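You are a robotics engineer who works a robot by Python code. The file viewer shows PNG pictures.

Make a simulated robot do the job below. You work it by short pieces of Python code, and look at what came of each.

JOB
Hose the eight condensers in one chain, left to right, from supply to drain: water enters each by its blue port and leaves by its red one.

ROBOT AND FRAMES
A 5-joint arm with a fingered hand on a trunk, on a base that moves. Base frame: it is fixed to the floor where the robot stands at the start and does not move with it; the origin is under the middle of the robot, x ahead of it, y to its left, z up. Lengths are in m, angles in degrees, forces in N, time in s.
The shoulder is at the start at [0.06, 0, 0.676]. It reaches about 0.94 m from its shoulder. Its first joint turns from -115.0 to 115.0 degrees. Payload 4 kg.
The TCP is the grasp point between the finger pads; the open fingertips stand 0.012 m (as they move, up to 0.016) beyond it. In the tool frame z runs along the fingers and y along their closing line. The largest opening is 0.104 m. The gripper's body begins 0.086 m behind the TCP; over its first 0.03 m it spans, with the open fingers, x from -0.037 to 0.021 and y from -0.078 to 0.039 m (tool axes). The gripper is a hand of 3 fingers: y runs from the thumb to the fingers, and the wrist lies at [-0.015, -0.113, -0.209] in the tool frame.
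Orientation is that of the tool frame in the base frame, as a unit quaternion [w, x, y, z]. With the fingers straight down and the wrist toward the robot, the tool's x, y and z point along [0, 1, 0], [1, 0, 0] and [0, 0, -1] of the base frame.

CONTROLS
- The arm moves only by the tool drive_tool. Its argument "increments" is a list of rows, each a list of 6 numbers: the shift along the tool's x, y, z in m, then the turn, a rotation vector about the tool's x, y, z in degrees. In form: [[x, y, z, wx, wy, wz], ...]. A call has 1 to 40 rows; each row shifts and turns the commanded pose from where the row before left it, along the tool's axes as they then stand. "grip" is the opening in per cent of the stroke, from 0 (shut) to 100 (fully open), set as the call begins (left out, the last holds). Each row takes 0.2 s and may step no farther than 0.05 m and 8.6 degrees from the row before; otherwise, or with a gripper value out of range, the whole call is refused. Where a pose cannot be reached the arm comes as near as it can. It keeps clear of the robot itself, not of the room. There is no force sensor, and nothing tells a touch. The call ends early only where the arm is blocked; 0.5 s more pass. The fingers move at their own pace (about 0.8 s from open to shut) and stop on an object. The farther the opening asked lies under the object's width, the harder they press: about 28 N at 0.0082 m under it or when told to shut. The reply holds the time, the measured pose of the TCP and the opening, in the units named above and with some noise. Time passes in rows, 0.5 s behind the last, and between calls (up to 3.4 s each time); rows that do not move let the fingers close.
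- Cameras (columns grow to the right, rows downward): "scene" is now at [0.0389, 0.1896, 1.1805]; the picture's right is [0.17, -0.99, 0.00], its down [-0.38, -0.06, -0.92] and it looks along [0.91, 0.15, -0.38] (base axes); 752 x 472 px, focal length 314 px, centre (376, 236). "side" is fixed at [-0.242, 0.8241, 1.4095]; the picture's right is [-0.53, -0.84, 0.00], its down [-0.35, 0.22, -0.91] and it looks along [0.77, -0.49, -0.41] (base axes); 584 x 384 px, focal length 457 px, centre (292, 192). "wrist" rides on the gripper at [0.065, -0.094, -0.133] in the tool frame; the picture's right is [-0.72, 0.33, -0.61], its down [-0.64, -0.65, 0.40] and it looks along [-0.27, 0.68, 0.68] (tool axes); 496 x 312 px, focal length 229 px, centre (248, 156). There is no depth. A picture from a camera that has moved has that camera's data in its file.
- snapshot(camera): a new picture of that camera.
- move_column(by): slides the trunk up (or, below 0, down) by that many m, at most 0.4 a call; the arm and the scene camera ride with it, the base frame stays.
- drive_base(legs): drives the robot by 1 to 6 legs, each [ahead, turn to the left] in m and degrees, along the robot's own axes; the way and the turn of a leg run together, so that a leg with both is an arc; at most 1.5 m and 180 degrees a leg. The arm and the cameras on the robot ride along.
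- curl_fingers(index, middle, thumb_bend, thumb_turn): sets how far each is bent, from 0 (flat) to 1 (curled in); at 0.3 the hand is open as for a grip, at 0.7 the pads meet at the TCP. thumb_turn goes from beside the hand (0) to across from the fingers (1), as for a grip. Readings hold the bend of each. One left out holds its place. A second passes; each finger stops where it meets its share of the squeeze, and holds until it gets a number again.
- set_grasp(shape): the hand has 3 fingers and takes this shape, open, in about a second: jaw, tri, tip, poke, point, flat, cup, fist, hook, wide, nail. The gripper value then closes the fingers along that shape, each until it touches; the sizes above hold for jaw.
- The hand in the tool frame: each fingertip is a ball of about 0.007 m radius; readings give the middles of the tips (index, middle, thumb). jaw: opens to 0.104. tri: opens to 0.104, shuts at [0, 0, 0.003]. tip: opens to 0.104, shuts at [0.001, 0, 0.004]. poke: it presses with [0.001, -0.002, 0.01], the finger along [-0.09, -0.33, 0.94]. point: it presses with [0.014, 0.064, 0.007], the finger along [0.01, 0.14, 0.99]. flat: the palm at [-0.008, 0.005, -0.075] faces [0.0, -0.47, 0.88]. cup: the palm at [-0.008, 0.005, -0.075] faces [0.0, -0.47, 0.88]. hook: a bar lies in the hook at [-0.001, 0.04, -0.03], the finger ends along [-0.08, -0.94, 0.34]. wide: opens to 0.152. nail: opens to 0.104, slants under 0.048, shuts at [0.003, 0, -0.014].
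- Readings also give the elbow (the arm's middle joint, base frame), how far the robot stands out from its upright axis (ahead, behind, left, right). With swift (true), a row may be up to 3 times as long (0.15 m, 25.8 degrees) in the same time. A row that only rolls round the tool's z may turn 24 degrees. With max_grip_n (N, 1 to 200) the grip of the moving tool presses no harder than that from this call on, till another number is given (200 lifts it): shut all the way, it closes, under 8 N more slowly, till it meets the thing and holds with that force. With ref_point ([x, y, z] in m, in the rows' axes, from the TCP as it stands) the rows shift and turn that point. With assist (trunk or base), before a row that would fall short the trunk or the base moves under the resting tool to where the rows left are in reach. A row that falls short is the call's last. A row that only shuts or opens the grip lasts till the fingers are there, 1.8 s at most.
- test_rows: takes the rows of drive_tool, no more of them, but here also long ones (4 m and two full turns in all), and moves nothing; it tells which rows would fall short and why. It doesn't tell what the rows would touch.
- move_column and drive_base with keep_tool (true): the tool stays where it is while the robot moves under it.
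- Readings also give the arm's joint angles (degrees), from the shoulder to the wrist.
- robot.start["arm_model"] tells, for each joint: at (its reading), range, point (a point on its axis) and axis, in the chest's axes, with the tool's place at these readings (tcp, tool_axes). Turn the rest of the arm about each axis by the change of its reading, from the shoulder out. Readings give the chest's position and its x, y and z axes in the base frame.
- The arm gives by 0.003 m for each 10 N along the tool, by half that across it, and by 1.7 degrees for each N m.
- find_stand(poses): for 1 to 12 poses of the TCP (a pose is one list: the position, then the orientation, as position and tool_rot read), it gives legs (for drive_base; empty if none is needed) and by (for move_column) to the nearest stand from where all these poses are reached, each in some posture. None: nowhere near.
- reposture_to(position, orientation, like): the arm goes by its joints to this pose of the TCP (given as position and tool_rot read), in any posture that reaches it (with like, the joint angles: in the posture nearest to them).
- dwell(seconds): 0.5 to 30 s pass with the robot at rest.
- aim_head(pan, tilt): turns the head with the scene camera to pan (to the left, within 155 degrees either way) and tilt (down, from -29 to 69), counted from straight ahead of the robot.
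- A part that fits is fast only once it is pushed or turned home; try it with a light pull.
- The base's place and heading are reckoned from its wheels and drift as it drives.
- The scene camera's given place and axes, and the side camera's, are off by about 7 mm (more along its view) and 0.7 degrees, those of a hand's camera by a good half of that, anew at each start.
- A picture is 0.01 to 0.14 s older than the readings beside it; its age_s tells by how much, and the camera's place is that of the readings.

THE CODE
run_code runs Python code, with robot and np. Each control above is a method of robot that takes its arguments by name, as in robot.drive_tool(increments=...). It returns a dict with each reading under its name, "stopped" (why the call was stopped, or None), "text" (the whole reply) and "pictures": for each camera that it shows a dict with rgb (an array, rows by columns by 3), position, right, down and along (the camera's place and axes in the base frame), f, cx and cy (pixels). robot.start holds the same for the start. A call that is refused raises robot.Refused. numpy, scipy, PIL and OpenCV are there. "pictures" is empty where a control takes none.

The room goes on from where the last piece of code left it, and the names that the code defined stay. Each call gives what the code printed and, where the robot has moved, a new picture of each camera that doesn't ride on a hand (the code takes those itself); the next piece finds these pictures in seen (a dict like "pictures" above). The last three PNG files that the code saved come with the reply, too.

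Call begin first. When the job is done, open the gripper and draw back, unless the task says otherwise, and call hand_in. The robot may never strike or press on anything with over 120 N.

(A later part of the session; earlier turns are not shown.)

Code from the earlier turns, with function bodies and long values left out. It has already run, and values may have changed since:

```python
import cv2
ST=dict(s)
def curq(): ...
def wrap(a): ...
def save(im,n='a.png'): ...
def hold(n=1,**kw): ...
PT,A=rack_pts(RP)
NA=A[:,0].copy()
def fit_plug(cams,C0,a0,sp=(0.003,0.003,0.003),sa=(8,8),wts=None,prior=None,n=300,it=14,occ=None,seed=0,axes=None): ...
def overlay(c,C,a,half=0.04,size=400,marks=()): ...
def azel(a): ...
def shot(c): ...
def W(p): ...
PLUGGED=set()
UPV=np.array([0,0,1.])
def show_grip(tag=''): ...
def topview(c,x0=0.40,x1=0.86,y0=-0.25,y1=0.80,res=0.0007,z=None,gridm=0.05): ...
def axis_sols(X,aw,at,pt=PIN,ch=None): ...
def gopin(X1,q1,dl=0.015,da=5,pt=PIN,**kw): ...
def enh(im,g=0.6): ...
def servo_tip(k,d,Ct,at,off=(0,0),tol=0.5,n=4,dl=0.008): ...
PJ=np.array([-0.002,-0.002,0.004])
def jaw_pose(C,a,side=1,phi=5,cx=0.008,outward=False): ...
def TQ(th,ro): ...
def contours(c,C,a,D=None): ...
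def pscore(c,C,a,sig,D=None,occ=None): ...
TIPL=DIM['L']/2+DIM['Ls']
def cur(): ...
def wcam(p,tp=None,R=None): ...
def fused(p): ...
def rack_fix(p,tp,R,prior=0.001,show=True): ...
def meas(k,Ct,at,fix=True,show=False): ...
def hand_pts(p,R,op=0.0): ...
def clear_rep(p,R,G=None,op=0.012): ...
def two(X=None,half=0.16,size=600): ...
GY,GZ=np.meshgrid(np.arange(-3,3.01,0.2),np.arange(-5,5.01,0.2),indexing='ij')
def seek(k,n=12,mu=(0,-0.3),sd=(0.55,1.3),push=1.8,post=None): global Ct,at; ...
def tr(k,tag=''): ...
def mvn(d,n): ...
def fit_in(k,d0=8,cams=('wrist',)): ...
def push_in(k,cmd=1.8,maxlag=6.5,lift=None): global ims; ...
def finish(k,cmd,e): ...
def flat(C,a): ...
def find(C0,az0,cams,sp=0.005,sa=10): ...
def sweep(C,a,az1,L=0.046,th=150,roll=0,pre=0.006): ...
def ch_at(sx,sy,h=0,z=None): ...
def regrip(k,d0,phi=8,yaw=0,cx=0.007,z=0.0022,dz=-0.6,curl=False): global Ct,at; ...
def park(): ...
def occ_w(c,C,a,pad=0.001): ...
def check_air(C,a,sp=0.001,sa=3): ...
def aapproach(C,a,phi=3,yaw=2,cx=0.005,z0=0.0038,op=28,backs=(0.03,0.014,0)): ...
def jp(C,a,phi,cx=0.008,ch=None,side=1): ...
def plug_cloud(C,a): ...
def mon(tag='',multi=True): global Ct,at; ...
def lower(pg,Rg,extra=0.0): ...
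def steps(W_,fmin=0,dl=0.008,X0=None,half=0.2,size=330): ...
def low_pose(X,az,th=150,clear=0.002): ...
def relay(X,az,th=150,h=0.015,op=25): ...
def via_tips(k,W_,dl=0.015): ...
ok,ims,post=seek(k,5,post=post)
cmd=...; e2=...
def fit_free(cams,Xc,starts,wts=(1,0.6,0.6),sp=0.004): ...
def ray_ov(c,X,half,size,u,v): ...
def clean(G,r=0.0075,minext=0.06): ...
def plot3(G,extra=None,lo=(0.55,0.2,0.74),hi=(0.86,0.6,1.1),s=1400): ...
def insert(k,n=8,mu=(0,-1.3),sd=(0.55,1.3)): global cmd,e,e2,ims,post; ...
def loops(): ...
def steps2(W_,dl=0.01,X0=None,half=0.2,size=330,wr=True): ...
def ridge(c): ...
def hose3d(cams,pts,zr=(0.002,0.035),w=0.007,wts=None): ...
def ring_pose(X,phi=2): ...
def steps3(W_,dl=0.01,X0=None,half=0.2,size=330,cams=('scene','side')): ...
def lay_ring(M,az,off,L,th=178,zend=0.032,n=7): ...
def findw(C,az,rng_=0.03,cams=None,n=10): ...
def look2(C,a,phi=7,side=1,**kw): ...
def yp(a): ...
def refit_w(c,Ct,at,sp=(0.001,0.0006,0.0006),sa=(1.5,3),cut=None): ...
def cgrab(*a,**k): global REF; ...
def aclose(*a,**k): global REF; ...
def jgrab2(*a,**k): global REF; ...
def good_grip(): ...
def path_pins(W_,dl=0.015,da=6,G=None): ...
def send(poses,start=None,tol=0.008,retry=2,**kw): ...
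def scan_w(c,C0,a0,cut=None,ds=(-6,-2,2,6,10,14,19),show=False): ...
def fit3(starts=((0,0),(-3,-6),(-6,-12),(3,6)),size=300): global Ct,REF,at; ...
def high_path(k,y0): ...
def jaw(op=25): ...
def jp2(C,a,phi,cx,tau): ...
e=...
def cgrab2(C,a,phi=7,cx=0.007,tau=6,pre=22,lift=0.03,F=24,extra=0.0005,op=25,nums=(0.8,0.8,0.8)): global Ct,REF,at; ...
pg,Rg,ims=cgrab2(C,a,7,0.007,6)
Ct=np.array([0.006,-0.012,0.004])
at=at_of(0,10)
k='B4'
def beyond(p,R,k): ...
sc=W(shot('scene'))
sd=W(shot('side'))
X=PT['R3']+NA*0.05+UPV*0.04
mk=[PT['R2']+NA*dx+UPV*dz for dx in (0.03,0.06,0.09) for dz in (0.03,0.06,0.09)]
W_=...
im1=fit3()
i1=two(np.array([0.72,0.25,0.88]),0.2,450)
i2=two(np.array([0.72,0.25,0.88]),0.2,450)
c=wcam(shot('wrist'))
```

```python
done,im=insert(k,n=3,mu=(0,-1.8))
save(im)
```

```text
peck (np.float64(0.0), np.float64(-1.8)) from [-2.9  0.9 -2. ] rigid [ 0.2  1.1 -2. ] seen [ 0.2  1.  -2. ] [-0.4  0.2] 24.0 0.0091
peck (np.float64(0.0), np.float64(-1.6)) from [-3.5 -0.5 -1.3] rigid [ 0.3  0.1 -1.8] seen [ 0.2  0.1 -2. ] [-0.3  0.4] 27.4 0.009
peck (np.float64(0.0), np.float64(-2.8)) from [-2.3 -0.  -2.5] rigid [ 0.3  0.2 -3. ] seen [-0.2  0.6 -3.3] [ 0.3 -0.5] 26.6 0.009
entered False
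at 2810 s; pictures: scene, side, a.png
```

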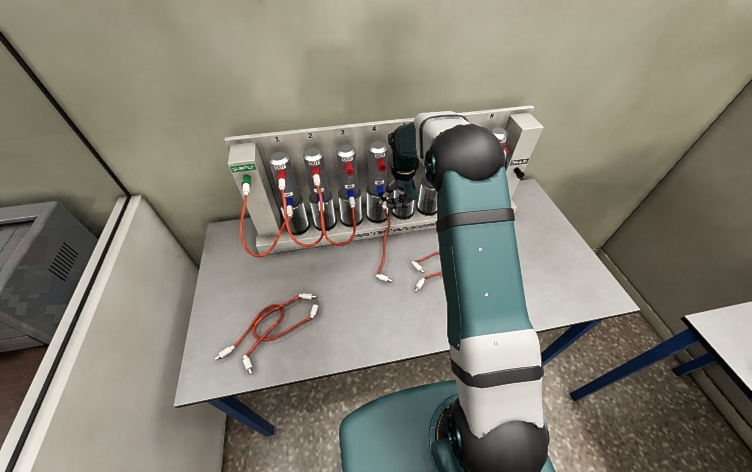

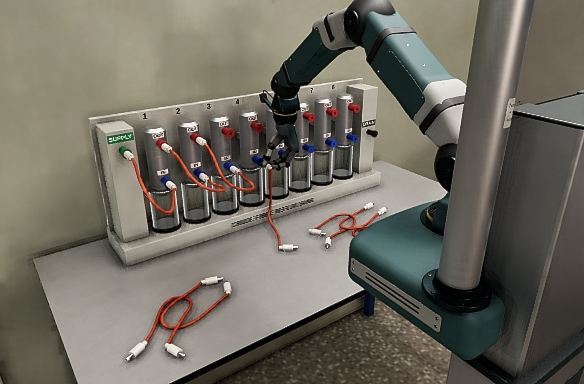

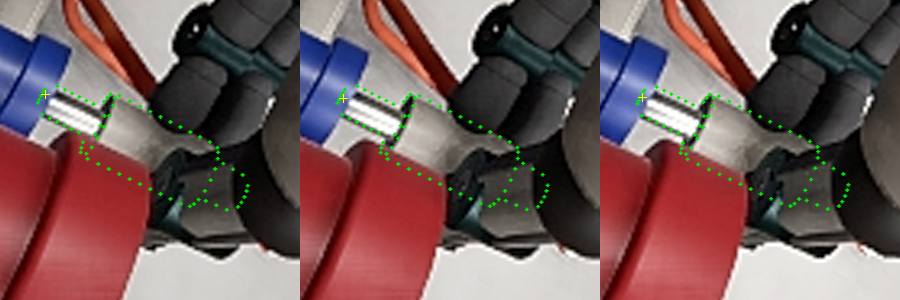

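```python
mvn([-20,0,0],3)
p,R=cur(); X=p+R@PJ; q=curq(); print(X,q)
gopin(X+[-0.015,0.0,0.02],TQ(150,50),pt=PJ,dl=0.01,da=6); show_grip('side')
im=fit3(starts=((0,0),(-3,-6),(-6,-12),(3,6)),size=400); save(im)
```

```text
[0.7978 0.2339 0.9416] [ 3.  43.5 83.7 49.3 97.7]
side gap 0.009 [[6.0, -2.3, -2.0], [-7.5, 2.1, -4.6], [-1.9, -23.3, 5.6]] [0.74, 0.74, 0.7, 1.0]
in hand [  4.9 -12.8   4.4] yaw -7.1 phi 9.1 beta 2.9 [27.5, 36.6, 45.6] gap 0.009 [56, 59, 51, 52]
at 2813 s; pictures: scene, side, a.png
```

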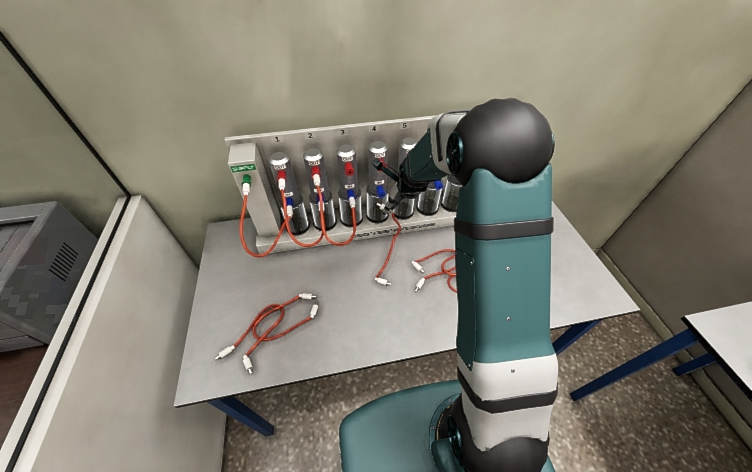

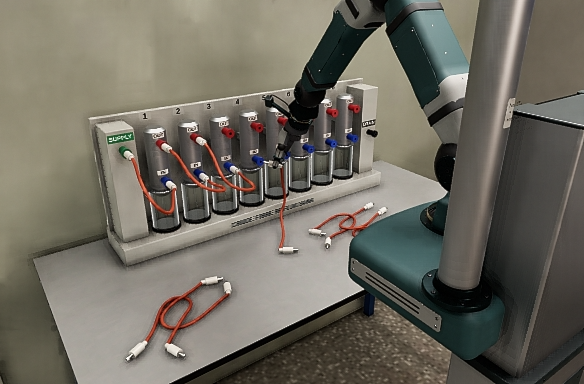

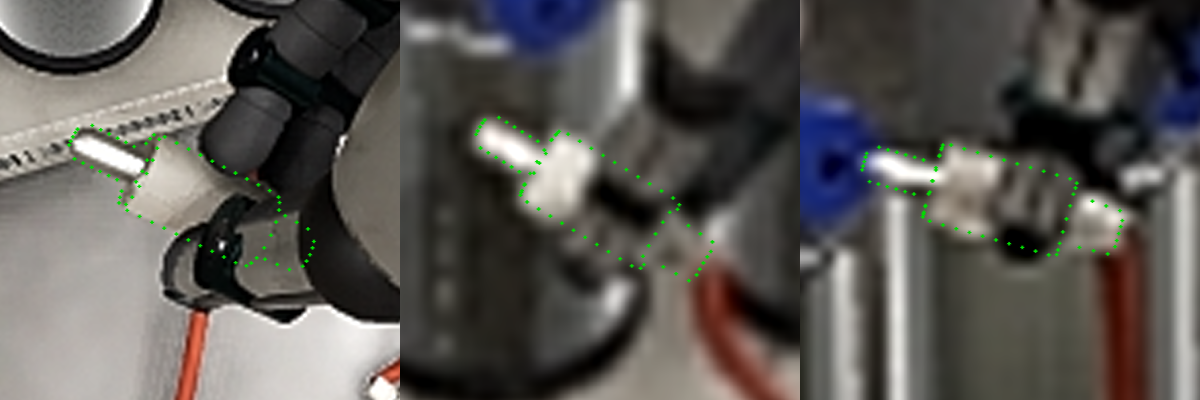

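```python
def insert(k,n=8,mu=(0,-1.3),sd=(0.55,1.3),miss=()):
    global ims,cmd,e,e2,post
    post=np.exp(-0.5*(((GY-mu[0])/sd[0])**2+((GZ-mu[1])/sd[1])**2))+1e-4
    for y,z in miss: post=post*(1-0.9/(1+np.exp((np.hypot(GY-y,GZ-z)-0.6)/0.15)))
    servo_tip(k,0.007,Ct,at,n=0)
    ok,ims,post=seek(k,n,post=post); print('entered',ok); done=False
    if ok:
        cmd,e,e2=push_in(k); done=e[0]>13.0 and ST['finger_gap']>0.003
    im=np.hstack((ims*3)[-3:])
    if done:
        dep,im2=finish(k,cmd,e); print('seat',dep); im=np.hstack([im,cv2.resize(im2,(600,300))])
        if dep>13.3: PLUGGED.add(k)
    return done,im
via_tips(k,[(0.02,0.005,0.005),(0.013,0,0)])
done,im=insert(k,n=5,mu=(-0.2,-0.9),sd=(0.7,1.2),miss=[(1.0,-2),(-0.2,-1.55),(0.1,-2.75)])
save(im)
```

```text
peck (np.float64(-0.2), np.float64(-0.4)) from [-2.6 -0.6 -0.1] rigid [ 2.  -0.3 -0.1] seen [ 2.1 -0.7  0.4] [-0.8  0.7] 30.9 0.009
entered True
start rigid [ 2.  -0.3 -0.1] seen [ 2.1 -0.7  0.5] [-0.8  1. ] 30.5 0.009
cmd 4.3 rigid [ 3.6 -0.8 -0.5] seen [ 3.4 -0.9  0.4] [-0.6  1.2] 34.9 0.009
cmd 6.8 rigid [ 5.6 -0.6 -0.6] seen [ 4.9 -0.3  0.4] [-0.2  0.9] 44.1 0.0091
cmd 9.3 rigid [ 7.8 -0.6 -0.5] seen [ 7.1 -0.4  0.2] [-0.1  0.6] 35.7 0.0091
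cmd 11.3 rigid [ 8.9 -0.7 -0.1] seen [ 8.  -0.4  0.6] [-0.2  0.4] 34.9 0.0091
cmd 13.3 rigid [11.1 -0.6  0.7] seen [10.2 -0.1  0.9] [ 0.1 -0.5] 23.9 0.0097
cmd 15.3 rigid [12.6 -0.8  0.5] seen [12.9  0.1  0.5] [-0.1 -0.2] 23.1 0.0098
cmd 17.3 rigid [13.8 -1.1  0.5] seen [13.5 -0.2  0.7] [ 0.3 -0.4] 19.2 0.0098
cmd 19.3 rigid [14.7 -1.3  0.3] seen [15.7  0.  -0. ] [ 0.4 -0.9] 14.8 0.0099
cmd 21.3 rigid [16.6 -1.4  0.5] seen [16.1 -0.2  0.7] [ 0.3 -0.6] 12.4 0.0101
cmd 23.3 rigid [18.3 -1.6  0.7] seen [18.7 -0.1  0.6] [ 0.7 -0.6] 17.7 0.0101
relaxed rigid [18.  -1.4  1.2] seen [18.6 -0.5  1.4] [0.1 0.1] 17.0 0.01
pull rigid [16.2 -1.2  1.5] seen [16.5 -0.1  1.7] [0.  0.1] 11.5 0.0089
B4 tip [10.6  0.2 -0.2] ang [ 1.5 -0.8] [29.8]
seat 10.620909180123212
at 2833 s; pictures: scene, side, a.png
```

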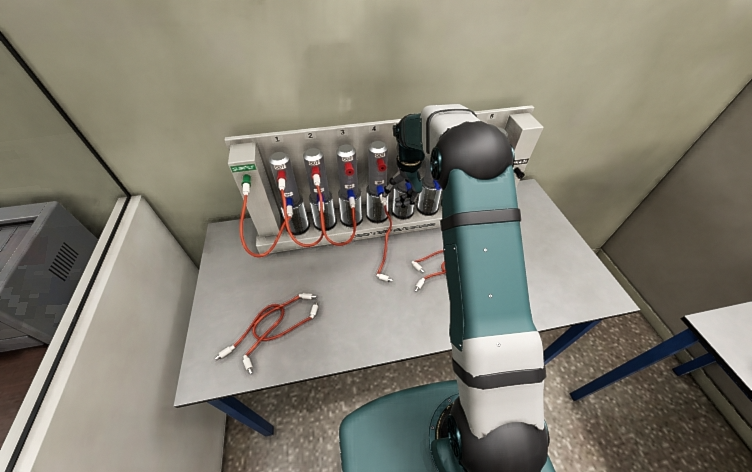

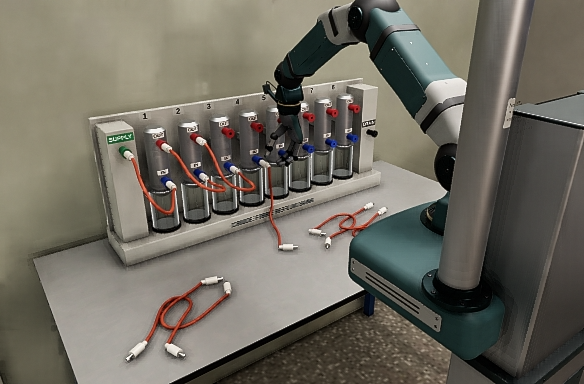

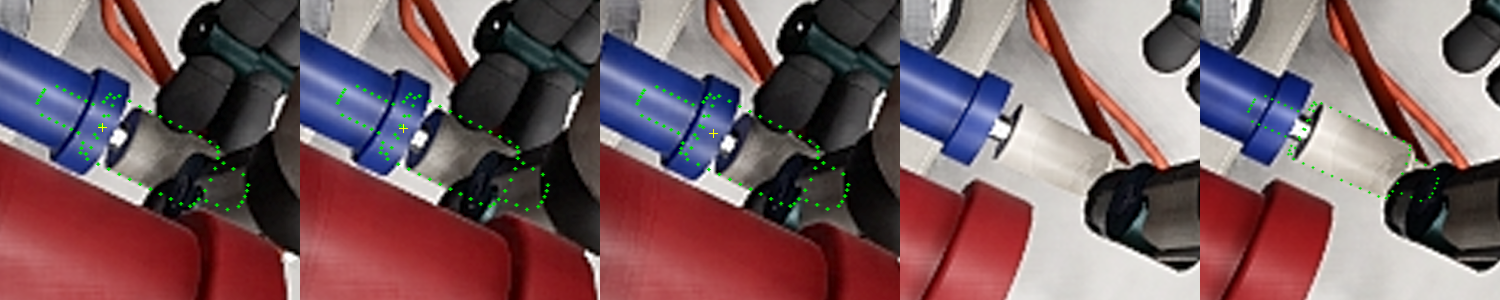

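```python
hold(1,grip=30)
regrip(k,10.6,phi=8,yaw=3,cx=0.009,z=0.0022,dz=-0.3)
ims=[]; e,e2=tr(k,'regrip')
for i in range(3):
    mvn([2,0,0],2); e,e2=tr(k,'p%d'%i)
show_grip()
save(np.hstack(ims))
```

```text
[ 2. 46. 79. 47. 89.]
err [-0.2   0.9  -0.09]
shut gap 0.0039 [[12.6, 10.1, 5.2], [-11.6, 9.2, 3.3], [1.0, -11.6, 2.5]] [0.64, 0.68, 0.67, 1.0]
regrip rigid [ 9.9 -2.  -1. ] seen [10.1  1.5 -1.2] [ 7.6 -3.1] 18.7 0.0039
p0 rigid [10.  -2.1 -1. ] seen [ 9.4  1.4 -1. ] [ 7.6 -3. ] 18.6 0.0035
p1 rigid [10.8 -2.1 -1.3] seen [ 9.8  2.1 -2.9] [ 8.6 -5.9] 14.7 0.0031
p2 rigid [11.5 -2.2 -1.5] seen [ 9.8  1.4 -2.5] [ 8.5 -5.6] 9.1 0.0031
 gap 0.0031 [[12.6, 10.1, 5.2], [-11.9, 10.1, 3.6], [0.0, -11.4, 2.6]] [0.64, 0.68, 0.67, 1.0]
at 2842 s; pictures: scene, side, a.png
```

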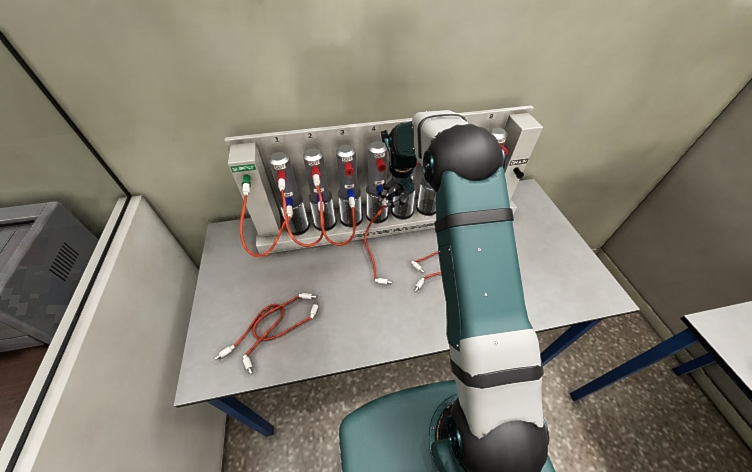

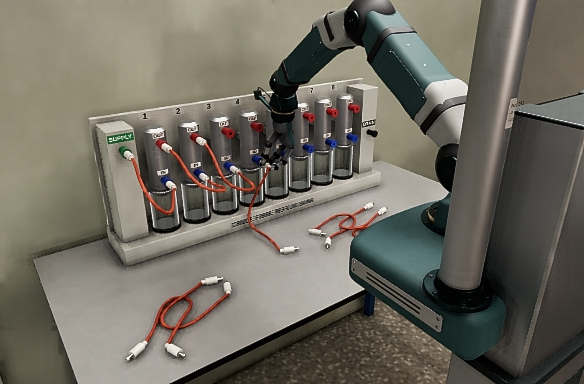

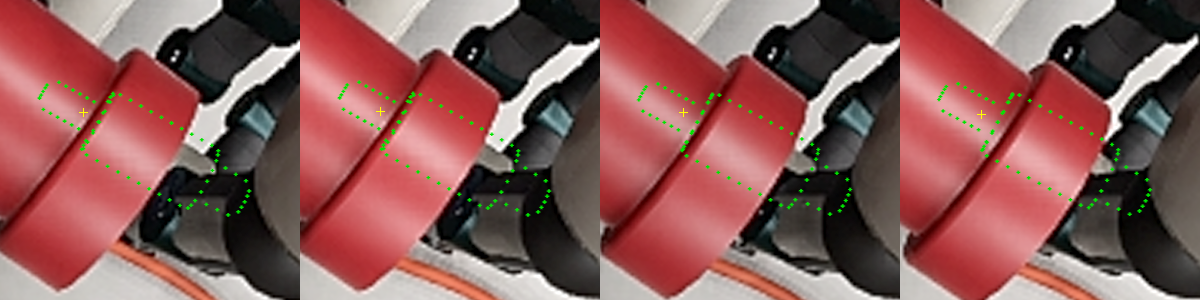

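```python
i0=two(PT[k]-NA*0.02,0.05,400)
mvn([-3.5,0,0],2)
hold(2,grip=30); hold(1); mvn([-12,-6,12],3); mvn([-10,-10,8],2); hold(1)
Cw,aw,im=fit_in(k,11,('wrist',))
save(np.vstack([i0,im,two(PT[k]-NA*0.02,0.05,400)]))
```

```text
B4 tip [13.8  0.5  0.6] ang [1.  1.5] [38.5]
at 2846 s; pictures: scene, side, a.png
```

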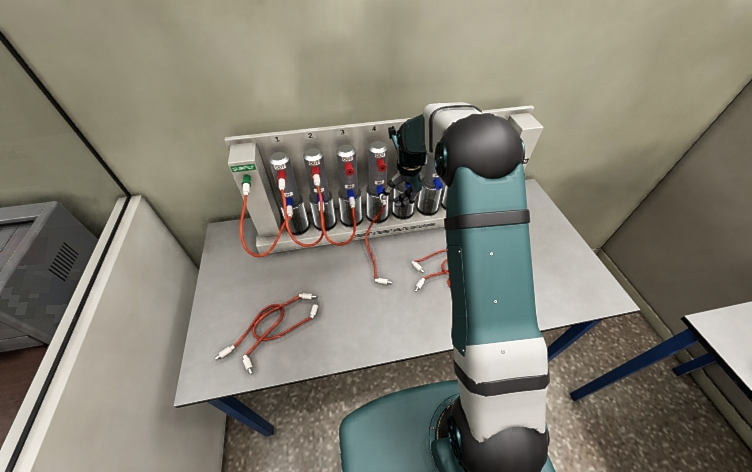

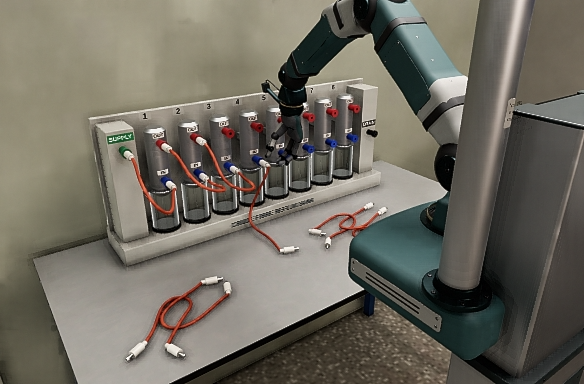

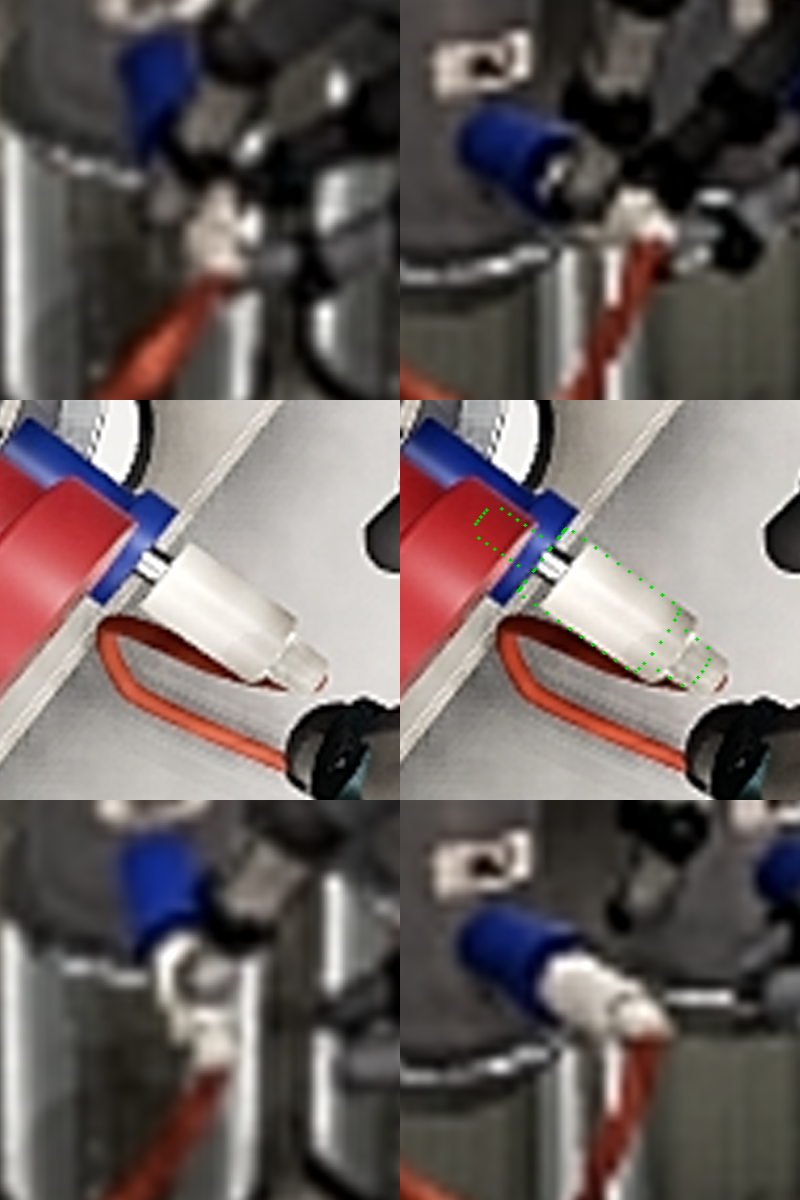

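```python
Cw,aw,im=fit_in(k,9.5,('wrist',))
regrip(k,10.2,phi=8,yaw=0,cx=0.0085,z=0.003,dz=-0.3,curl=True)
e=meas(k,Ct,at)[0]; print('after close',e.round(1))
i0=two(PT[k]-NA*0.02,0.05,400)
save(np.vstack([im,i0]))
```

```text
B4 tip [9.1 0.7 0.1] ang [1.8 2.7] [45.9]
[ 2. 46. 78. 50. 92.]
err [-0.18  0.02 -0.29]
shut gap 0.0103 [[8.7, 11.6, 2.7], [-12.3, 7.8, -0.2], [1.5, -12.7, 2.4]] [0.68, 0.71, 0.67, 1.0]
after close [9.3 0.1 0.2]
at 2851 s; pictures: scene, side, a.png
```

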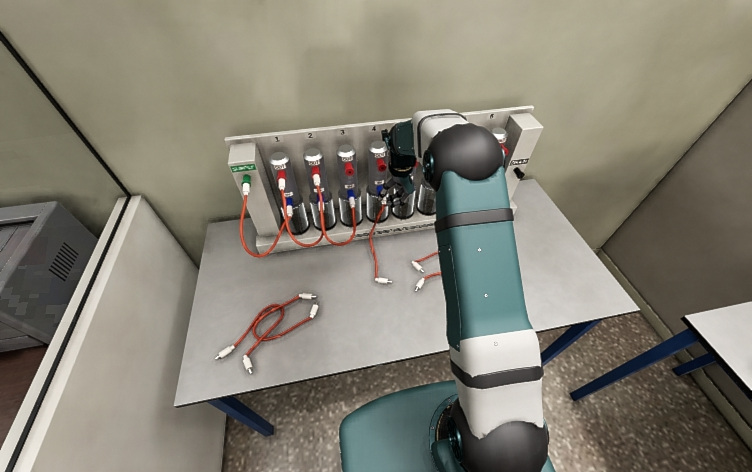

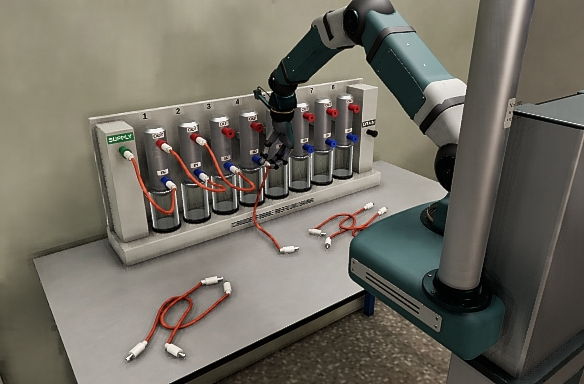

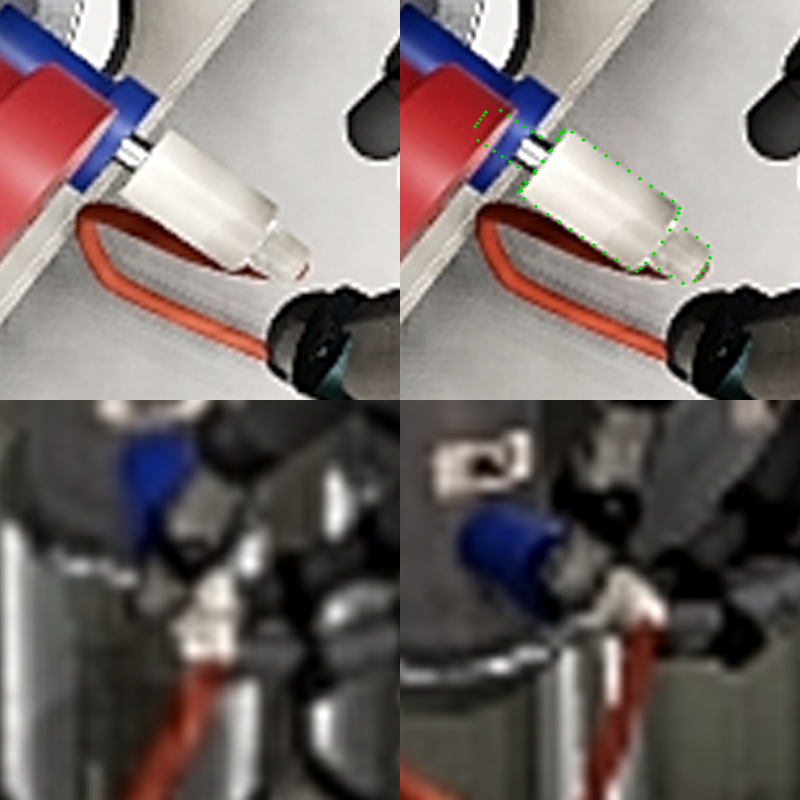

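```python
cmd=9.3; e0=9.3
for i in range(7):
    mvn([2,0,0],2); cmd+=2; e=meas(k,Ct,at)[0]; T=np.array(ST['fingertips'])*1000
    print('cmd %.1f'%cmd,e.round(1),'lag %.1f'%(cmd-e[0]),ST['finger_gap'],T.round(1).tolist())
    if cmd-e[0]>6.5 or e[0]>16.5: break
save(two(PT[k]-NA*0.02,0.05,400))
```

```text
cmd 11.3 [ 9.6  0.2 -0.1] lag 1.7 0.0103 [[8.7, 11.6, 2.7], [-12.3, 7.8, -0.2], [1.0, -12.6, 3.1]]
cmd 13.3 [10.4 -0.2 -0.5] lag 2.9 0.0103 [[8.4, 10.7, 3.0], [-12.3, 7.8, -0.2], [1.0, -12.6, 3.1]]
cmd 15.3 [11.3 -0.3 -0.6] lag 4.0 0.0104 [[8.4, 10.7, 3.0], [-12.3, 7.8, -0.2], [0.4, -13.4, 3.1]]
cmd 17.3 [14.5 -0.1 -0.7] lag 2.8 0.0104 [[8.4, 10.7, 3.0], [-12.3, 7.8, -0.2], [0.4, -13.4, 3.1]]
cmd 19.3 [15.4 -0.4 -0.4] lag 3.9 0.0104 [[8.4, 10.7, 3.0], [-12.3, 7.8, -0.2], [0.4, -13.4, 3.1]]
cmd 21.3 [16.3 -0.3 -1. ] lag 5.0 0.0105 [[8.4, 10.7, 3.0], [-12.3, 7.8, -0.2], [0.4, -13.4, 3.1]]
cmd 23.3 [16.8 -0.3 -1.4] lag 6.5 0.0107 [[8.4, 10.7, 3.0], [-11.5, 9.0, 0.0], [-1.4, -12.9, 2.6]]
at 2855 s; pictures: scene, side, a.png
```

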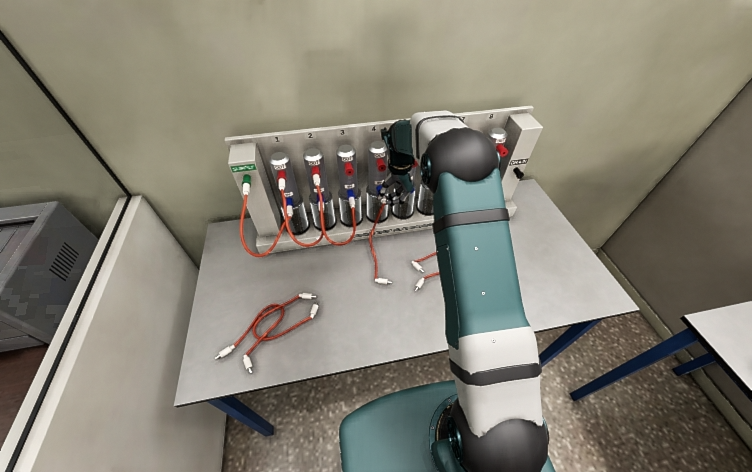

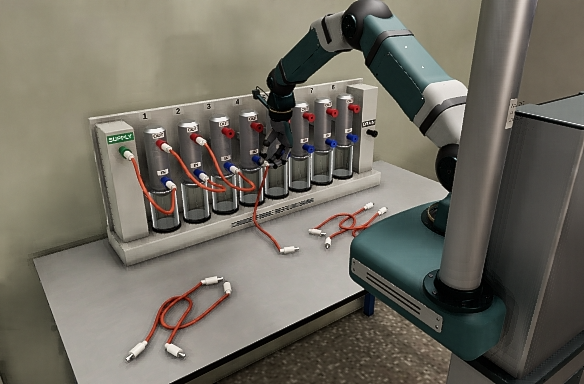

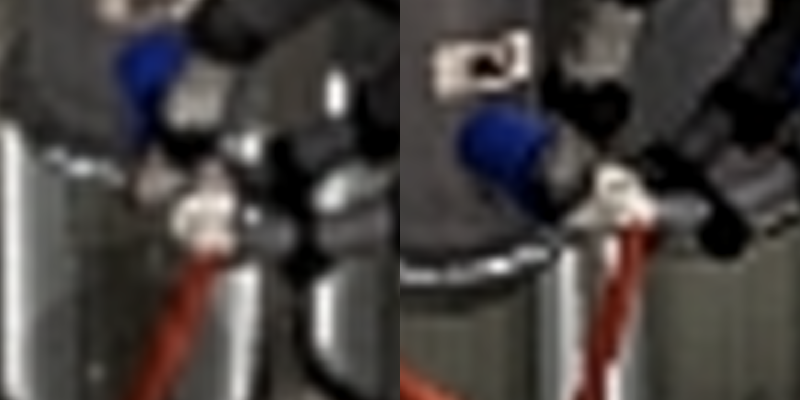

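```python
_fit_in=fit_in
def fit_in2(k,ds=(14,11,8)):
    p=shot('wrist'); tp,R=fused(p); tp=rack_fix(p,tp,R,0.002,False); c=wcam(p,tp,R); out=[]
    for d0 in ds:
        C0=PT[k]-NA*(TIPL-d0/1000); occ=[1.0*((contours(c,C0[None],NA[None])[0][0]-PT[k])@NA<-0.002)]
        C_,a_,s_=fit_plug([c],C0,NA,sp=(0.0015,0.0005,0.0007),sa=(2,3),occ=occ)
        oc=1.0*((contours(c,C_[None],a_[None])[0][0]-PT[k])@NA<-0.004)
        out.append((float(pscore(c,C_[None],a_[None],0.5,occ=oc)[0]),C_,a_))
    s_,C_,a_=max(out,key=lambda o:o[0]); print(k,'tip',((C_+a_*TIPL-PT[k])@A*1000).round(1),[(round(o[0]),round((o[1]+o[2]*TIPL-PT[k])@NA*1000,1)) for o in out])
    return C_,a_,np.hstack([enh(overlay(c,C_,None,0.04,400),0.8),overlay(c,C_,a_,0.04,400)])
def let_go(k,d):
    hold(2,grip=30); hold(1); mvn([-12,-6,12],3); mvn([-10,-12,8],2); hold(1)
    Cw,aw,im=fit_in2(k); dep=(Cw+aw*TIPL-PT[k])@NA*1000
    return dep,im
mvn([-6.5,0,0],3); e1=meas(k,Ct,at)[0]; mvn([-2.5,0,0],2); e2=meas(k,Ct,at)[0]; print(e1.round(1),e2.round(1)); mvn([3.5,0,0],2)
dep,im=let_go(k,14); print(dep); save(im)
```

```text
[15.8 -0.3 -1.3] [15.2 -0.1 -0.6]
B4 tip [ 8.1 -0.3 -0.3] [(23, np.float64(14.2)), (23, np.float64(14.1)), (24, np.float64(8.1))]
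8.136741537768271
at 2863 s; pictures: scene, side, a.png
```

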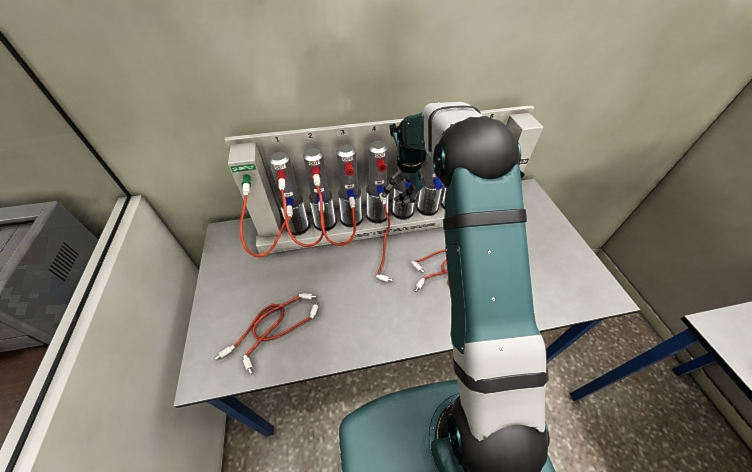

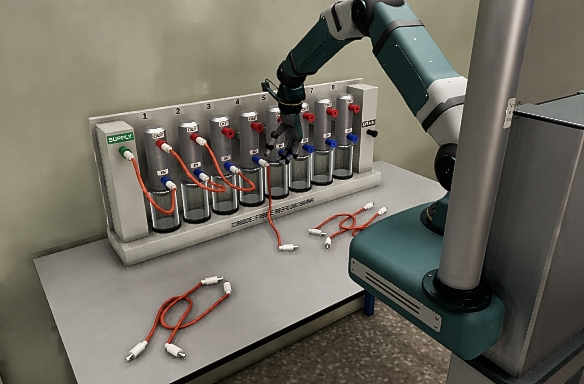

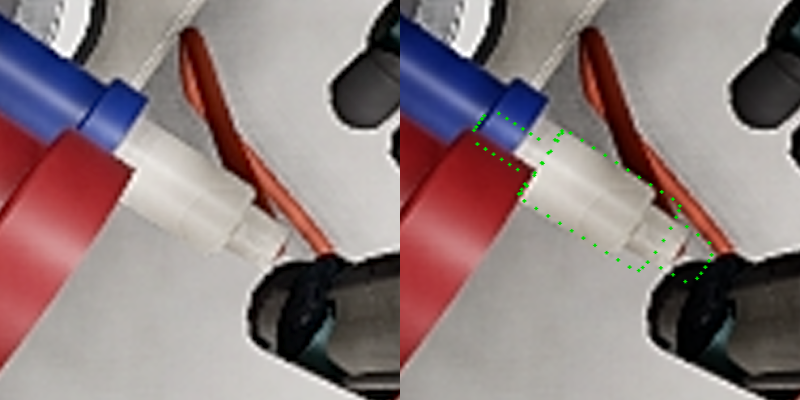

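```python
PLUGGED.add('B4')
mvn([-20,-5,40],4)
p,R=cur(); X=p+R@PJ
gopin([0.70,0.15,1.0],TQ(150,40),pt=PJ,dl=0.02,da=7)
gopin([0.64,0.15,0.87],TQ(140,10),pt=PJ,dl=0.02,da=7); hold(1)
cams=[W(shot('wrist')),W(shot('side')),W(shot('scene'))]
save(np.hstack([topview(c,0.52,0.86,0.05,0.42,0.0007) for c in cams]),'a.png')
save(cams[0]['rgb'],'b.png')
```

```text
at 2869 s; pictures: scene, side, a.png, b.png
```

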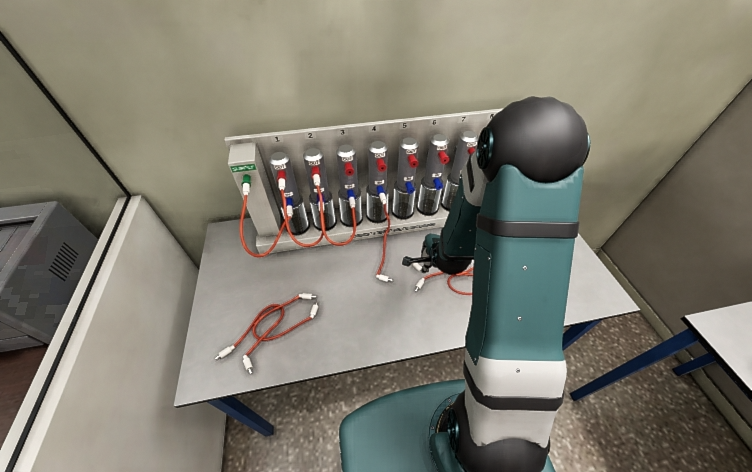

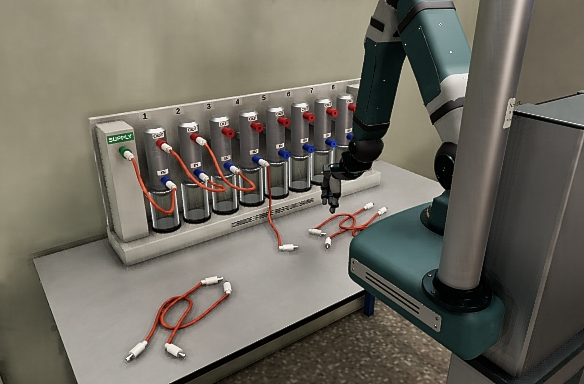

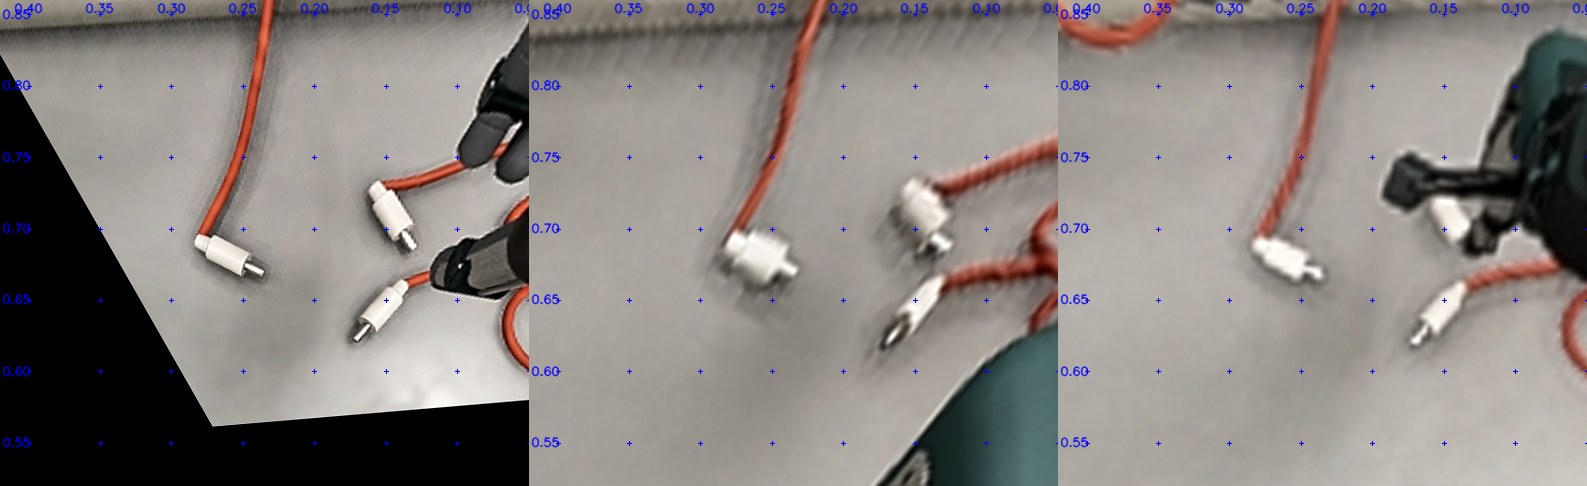

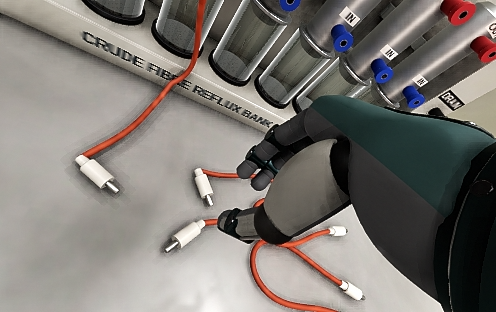

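```python
C,a=find((0.681,0.26),-115,cams); C,a=flat(C,a)
C,a=sweep(C,a,-185)
cams=[W(shot('wrist')),W(shot('side')),W(shot('scene'))]
C,a,s=findw(C,azel(a)[0],0.012,cams=cams)
i1=np.hstack([topview(c,0.56,0.86,0.12,0.44,0.0007) for c in cams])
save(i1)
```

```text
plug [0.6806 0.26   0.7594] [-117.1    1.1] [67.7, 58.2, 59.1]
thumb hooked
found [0.6705 0.2866 0.7585] az -169.8 [63.9, 41.3, 53.7]
at 2887 s; pictures: scene, side, a.png
```

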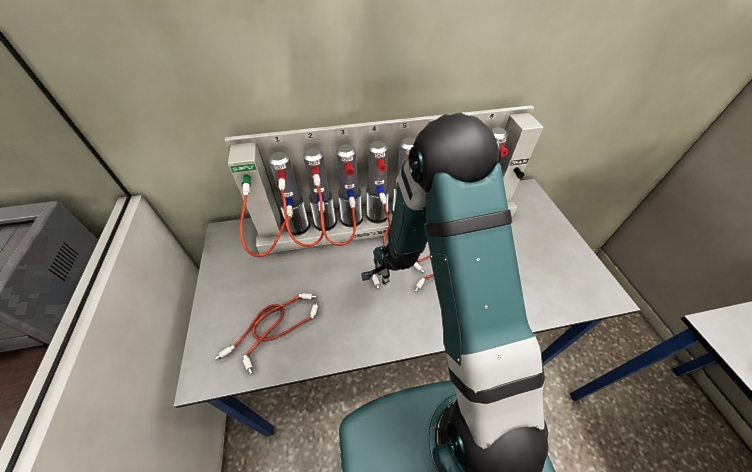

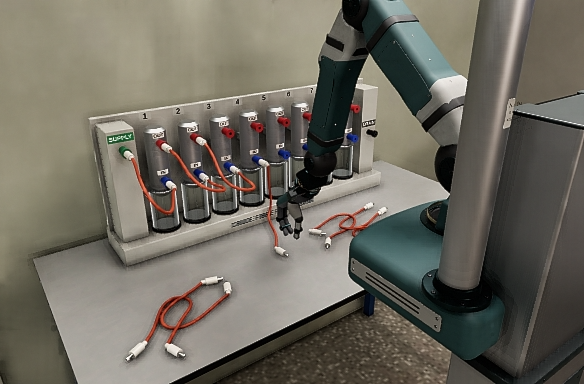

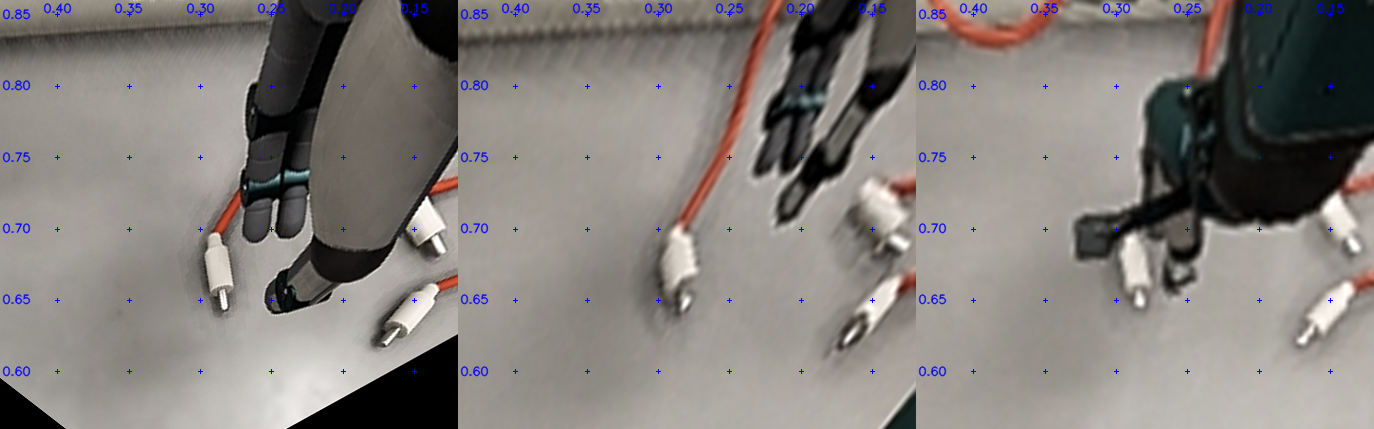

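```python
def turn_to(C,a,az1,n=4,tol=5,step=65):
    global cams
    for i in range(n):
        az=azel(a)[0]; d=wrap(az1-az)
        if abs(d)<tol: break
        C,a=sweep(C,a,az+np.clip(d,-step,step))
        cams=[W(shot('wrist')),W(shot('side')),W(shot('scene'))]
        C,a,s=findw(C,azel(a)[0],0.012,cams=cams)
        if s<45: print('poor'); break
    return C,a
C,a=turn_to(C,a,88,n=2)
save(np.hstack([topview(c,0.56,0.86,0.12,0.44,0.0007) for c in cams]))
```

```text
found [0.6844 0.3171 0.7585] az 146.7 [66.1, 39.2, 28.8]
found [0.722  0.338  0.7585] az 122.6 [69.3, 47.4, 32.4]
at 2913 s; pictures: scene, side, a.png
```

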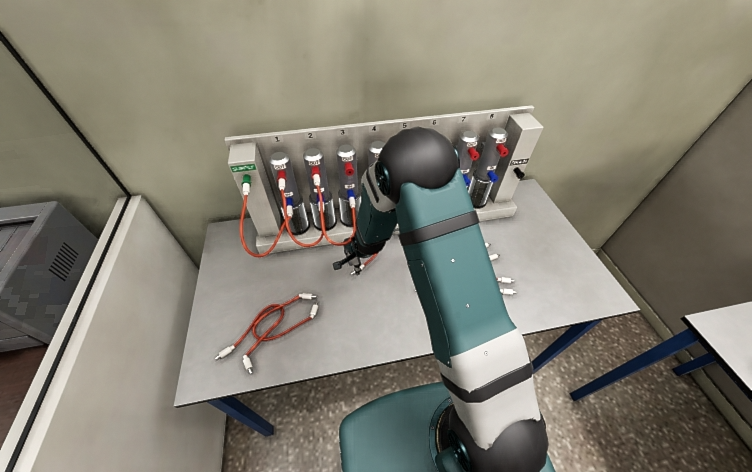

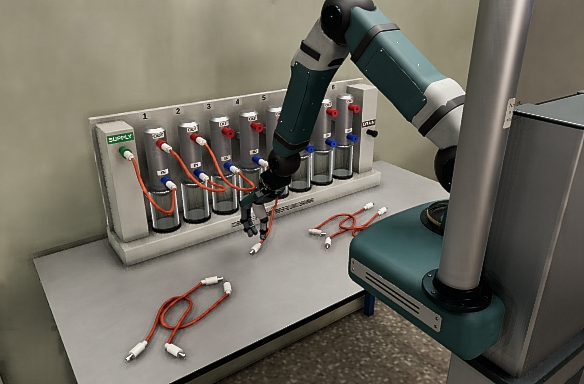

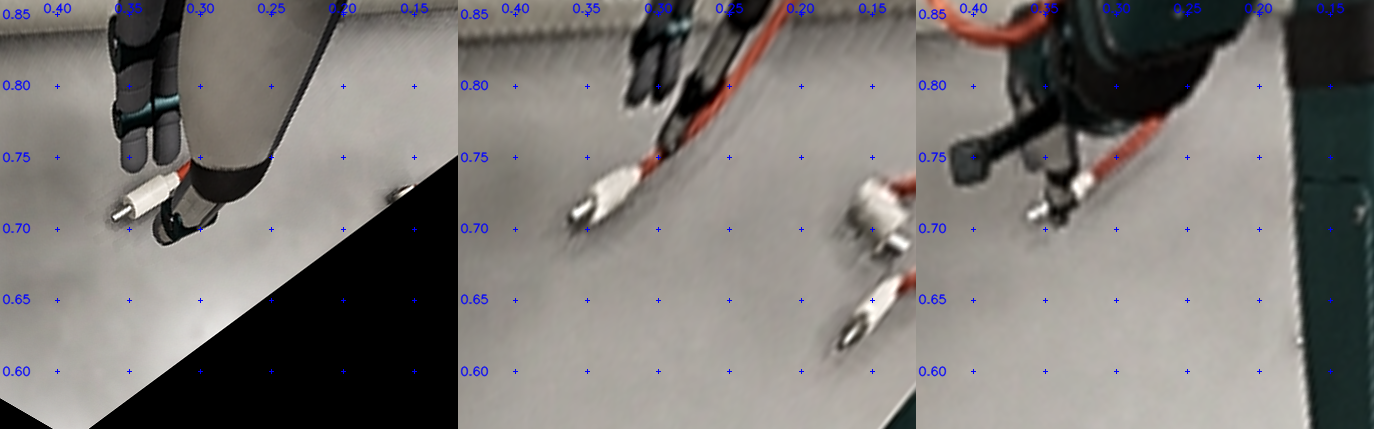

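```python
d,pg,Rg,qg=jaw_pose(C,a,1,3,0.002); print(d,qg.round(0),clear_rep(pg,Rg,loops()))
p,R=cur(); gopin(pg+Rg@PJ+[0,0,0.035],qg,pt=PJ,dl=0.015,da=6)
im=jgrab2(C,a,op=40)
C,a=relay((0.70,0.30),72)
C,a,im2,s,cw=look2(C,a,7)
save(np.hstack([cv2.resize(im,(400,400)),im2,two(C,0.12,400)]))
```

```text
-24.199249835728672 [-10.  55. 110. -24.   5.] table -1 rack 69 hose 8
down [ 0.1 -0.3 -0. ] tips [8.3 7.2 6.9]
jaw gap 0.0112 [[5.6, 10.4, 4.2], [-10.8, 13.2, 4.0], [-0.3, -13.7, 3.1]] [0.67, 0.65, 0.65, 1.0]
jaw C [ 4.  -1.6  5.2] yaw,phi [-7.5  4.8] tip [31.7 -5.3  7.5] 44.0 gap 0.0103 [0.67, 0.66, 0.66, 1.0]
relay [ -4.  52. 115. -17.  37.] plug el 14 height 8
over gap 0.0103 [[7.7, 11.2, 4.0], [-10.8, 13.2, 4.0], [-0.2, -12.9, 2.7]] [0.67, 0.66, 0.66, 1.0]
look [0.7013 0.2928 0.7585] az 55.6 [18.8] yaw off 32.5
found [0.6909 0.3072 0.7585] az 144.3 [60.1]
look [0.6914 0.3052 0.7585] az 146.2 [70.1] yaw off -56.5
at 2929 s; pictures: scene, side, a.png
```

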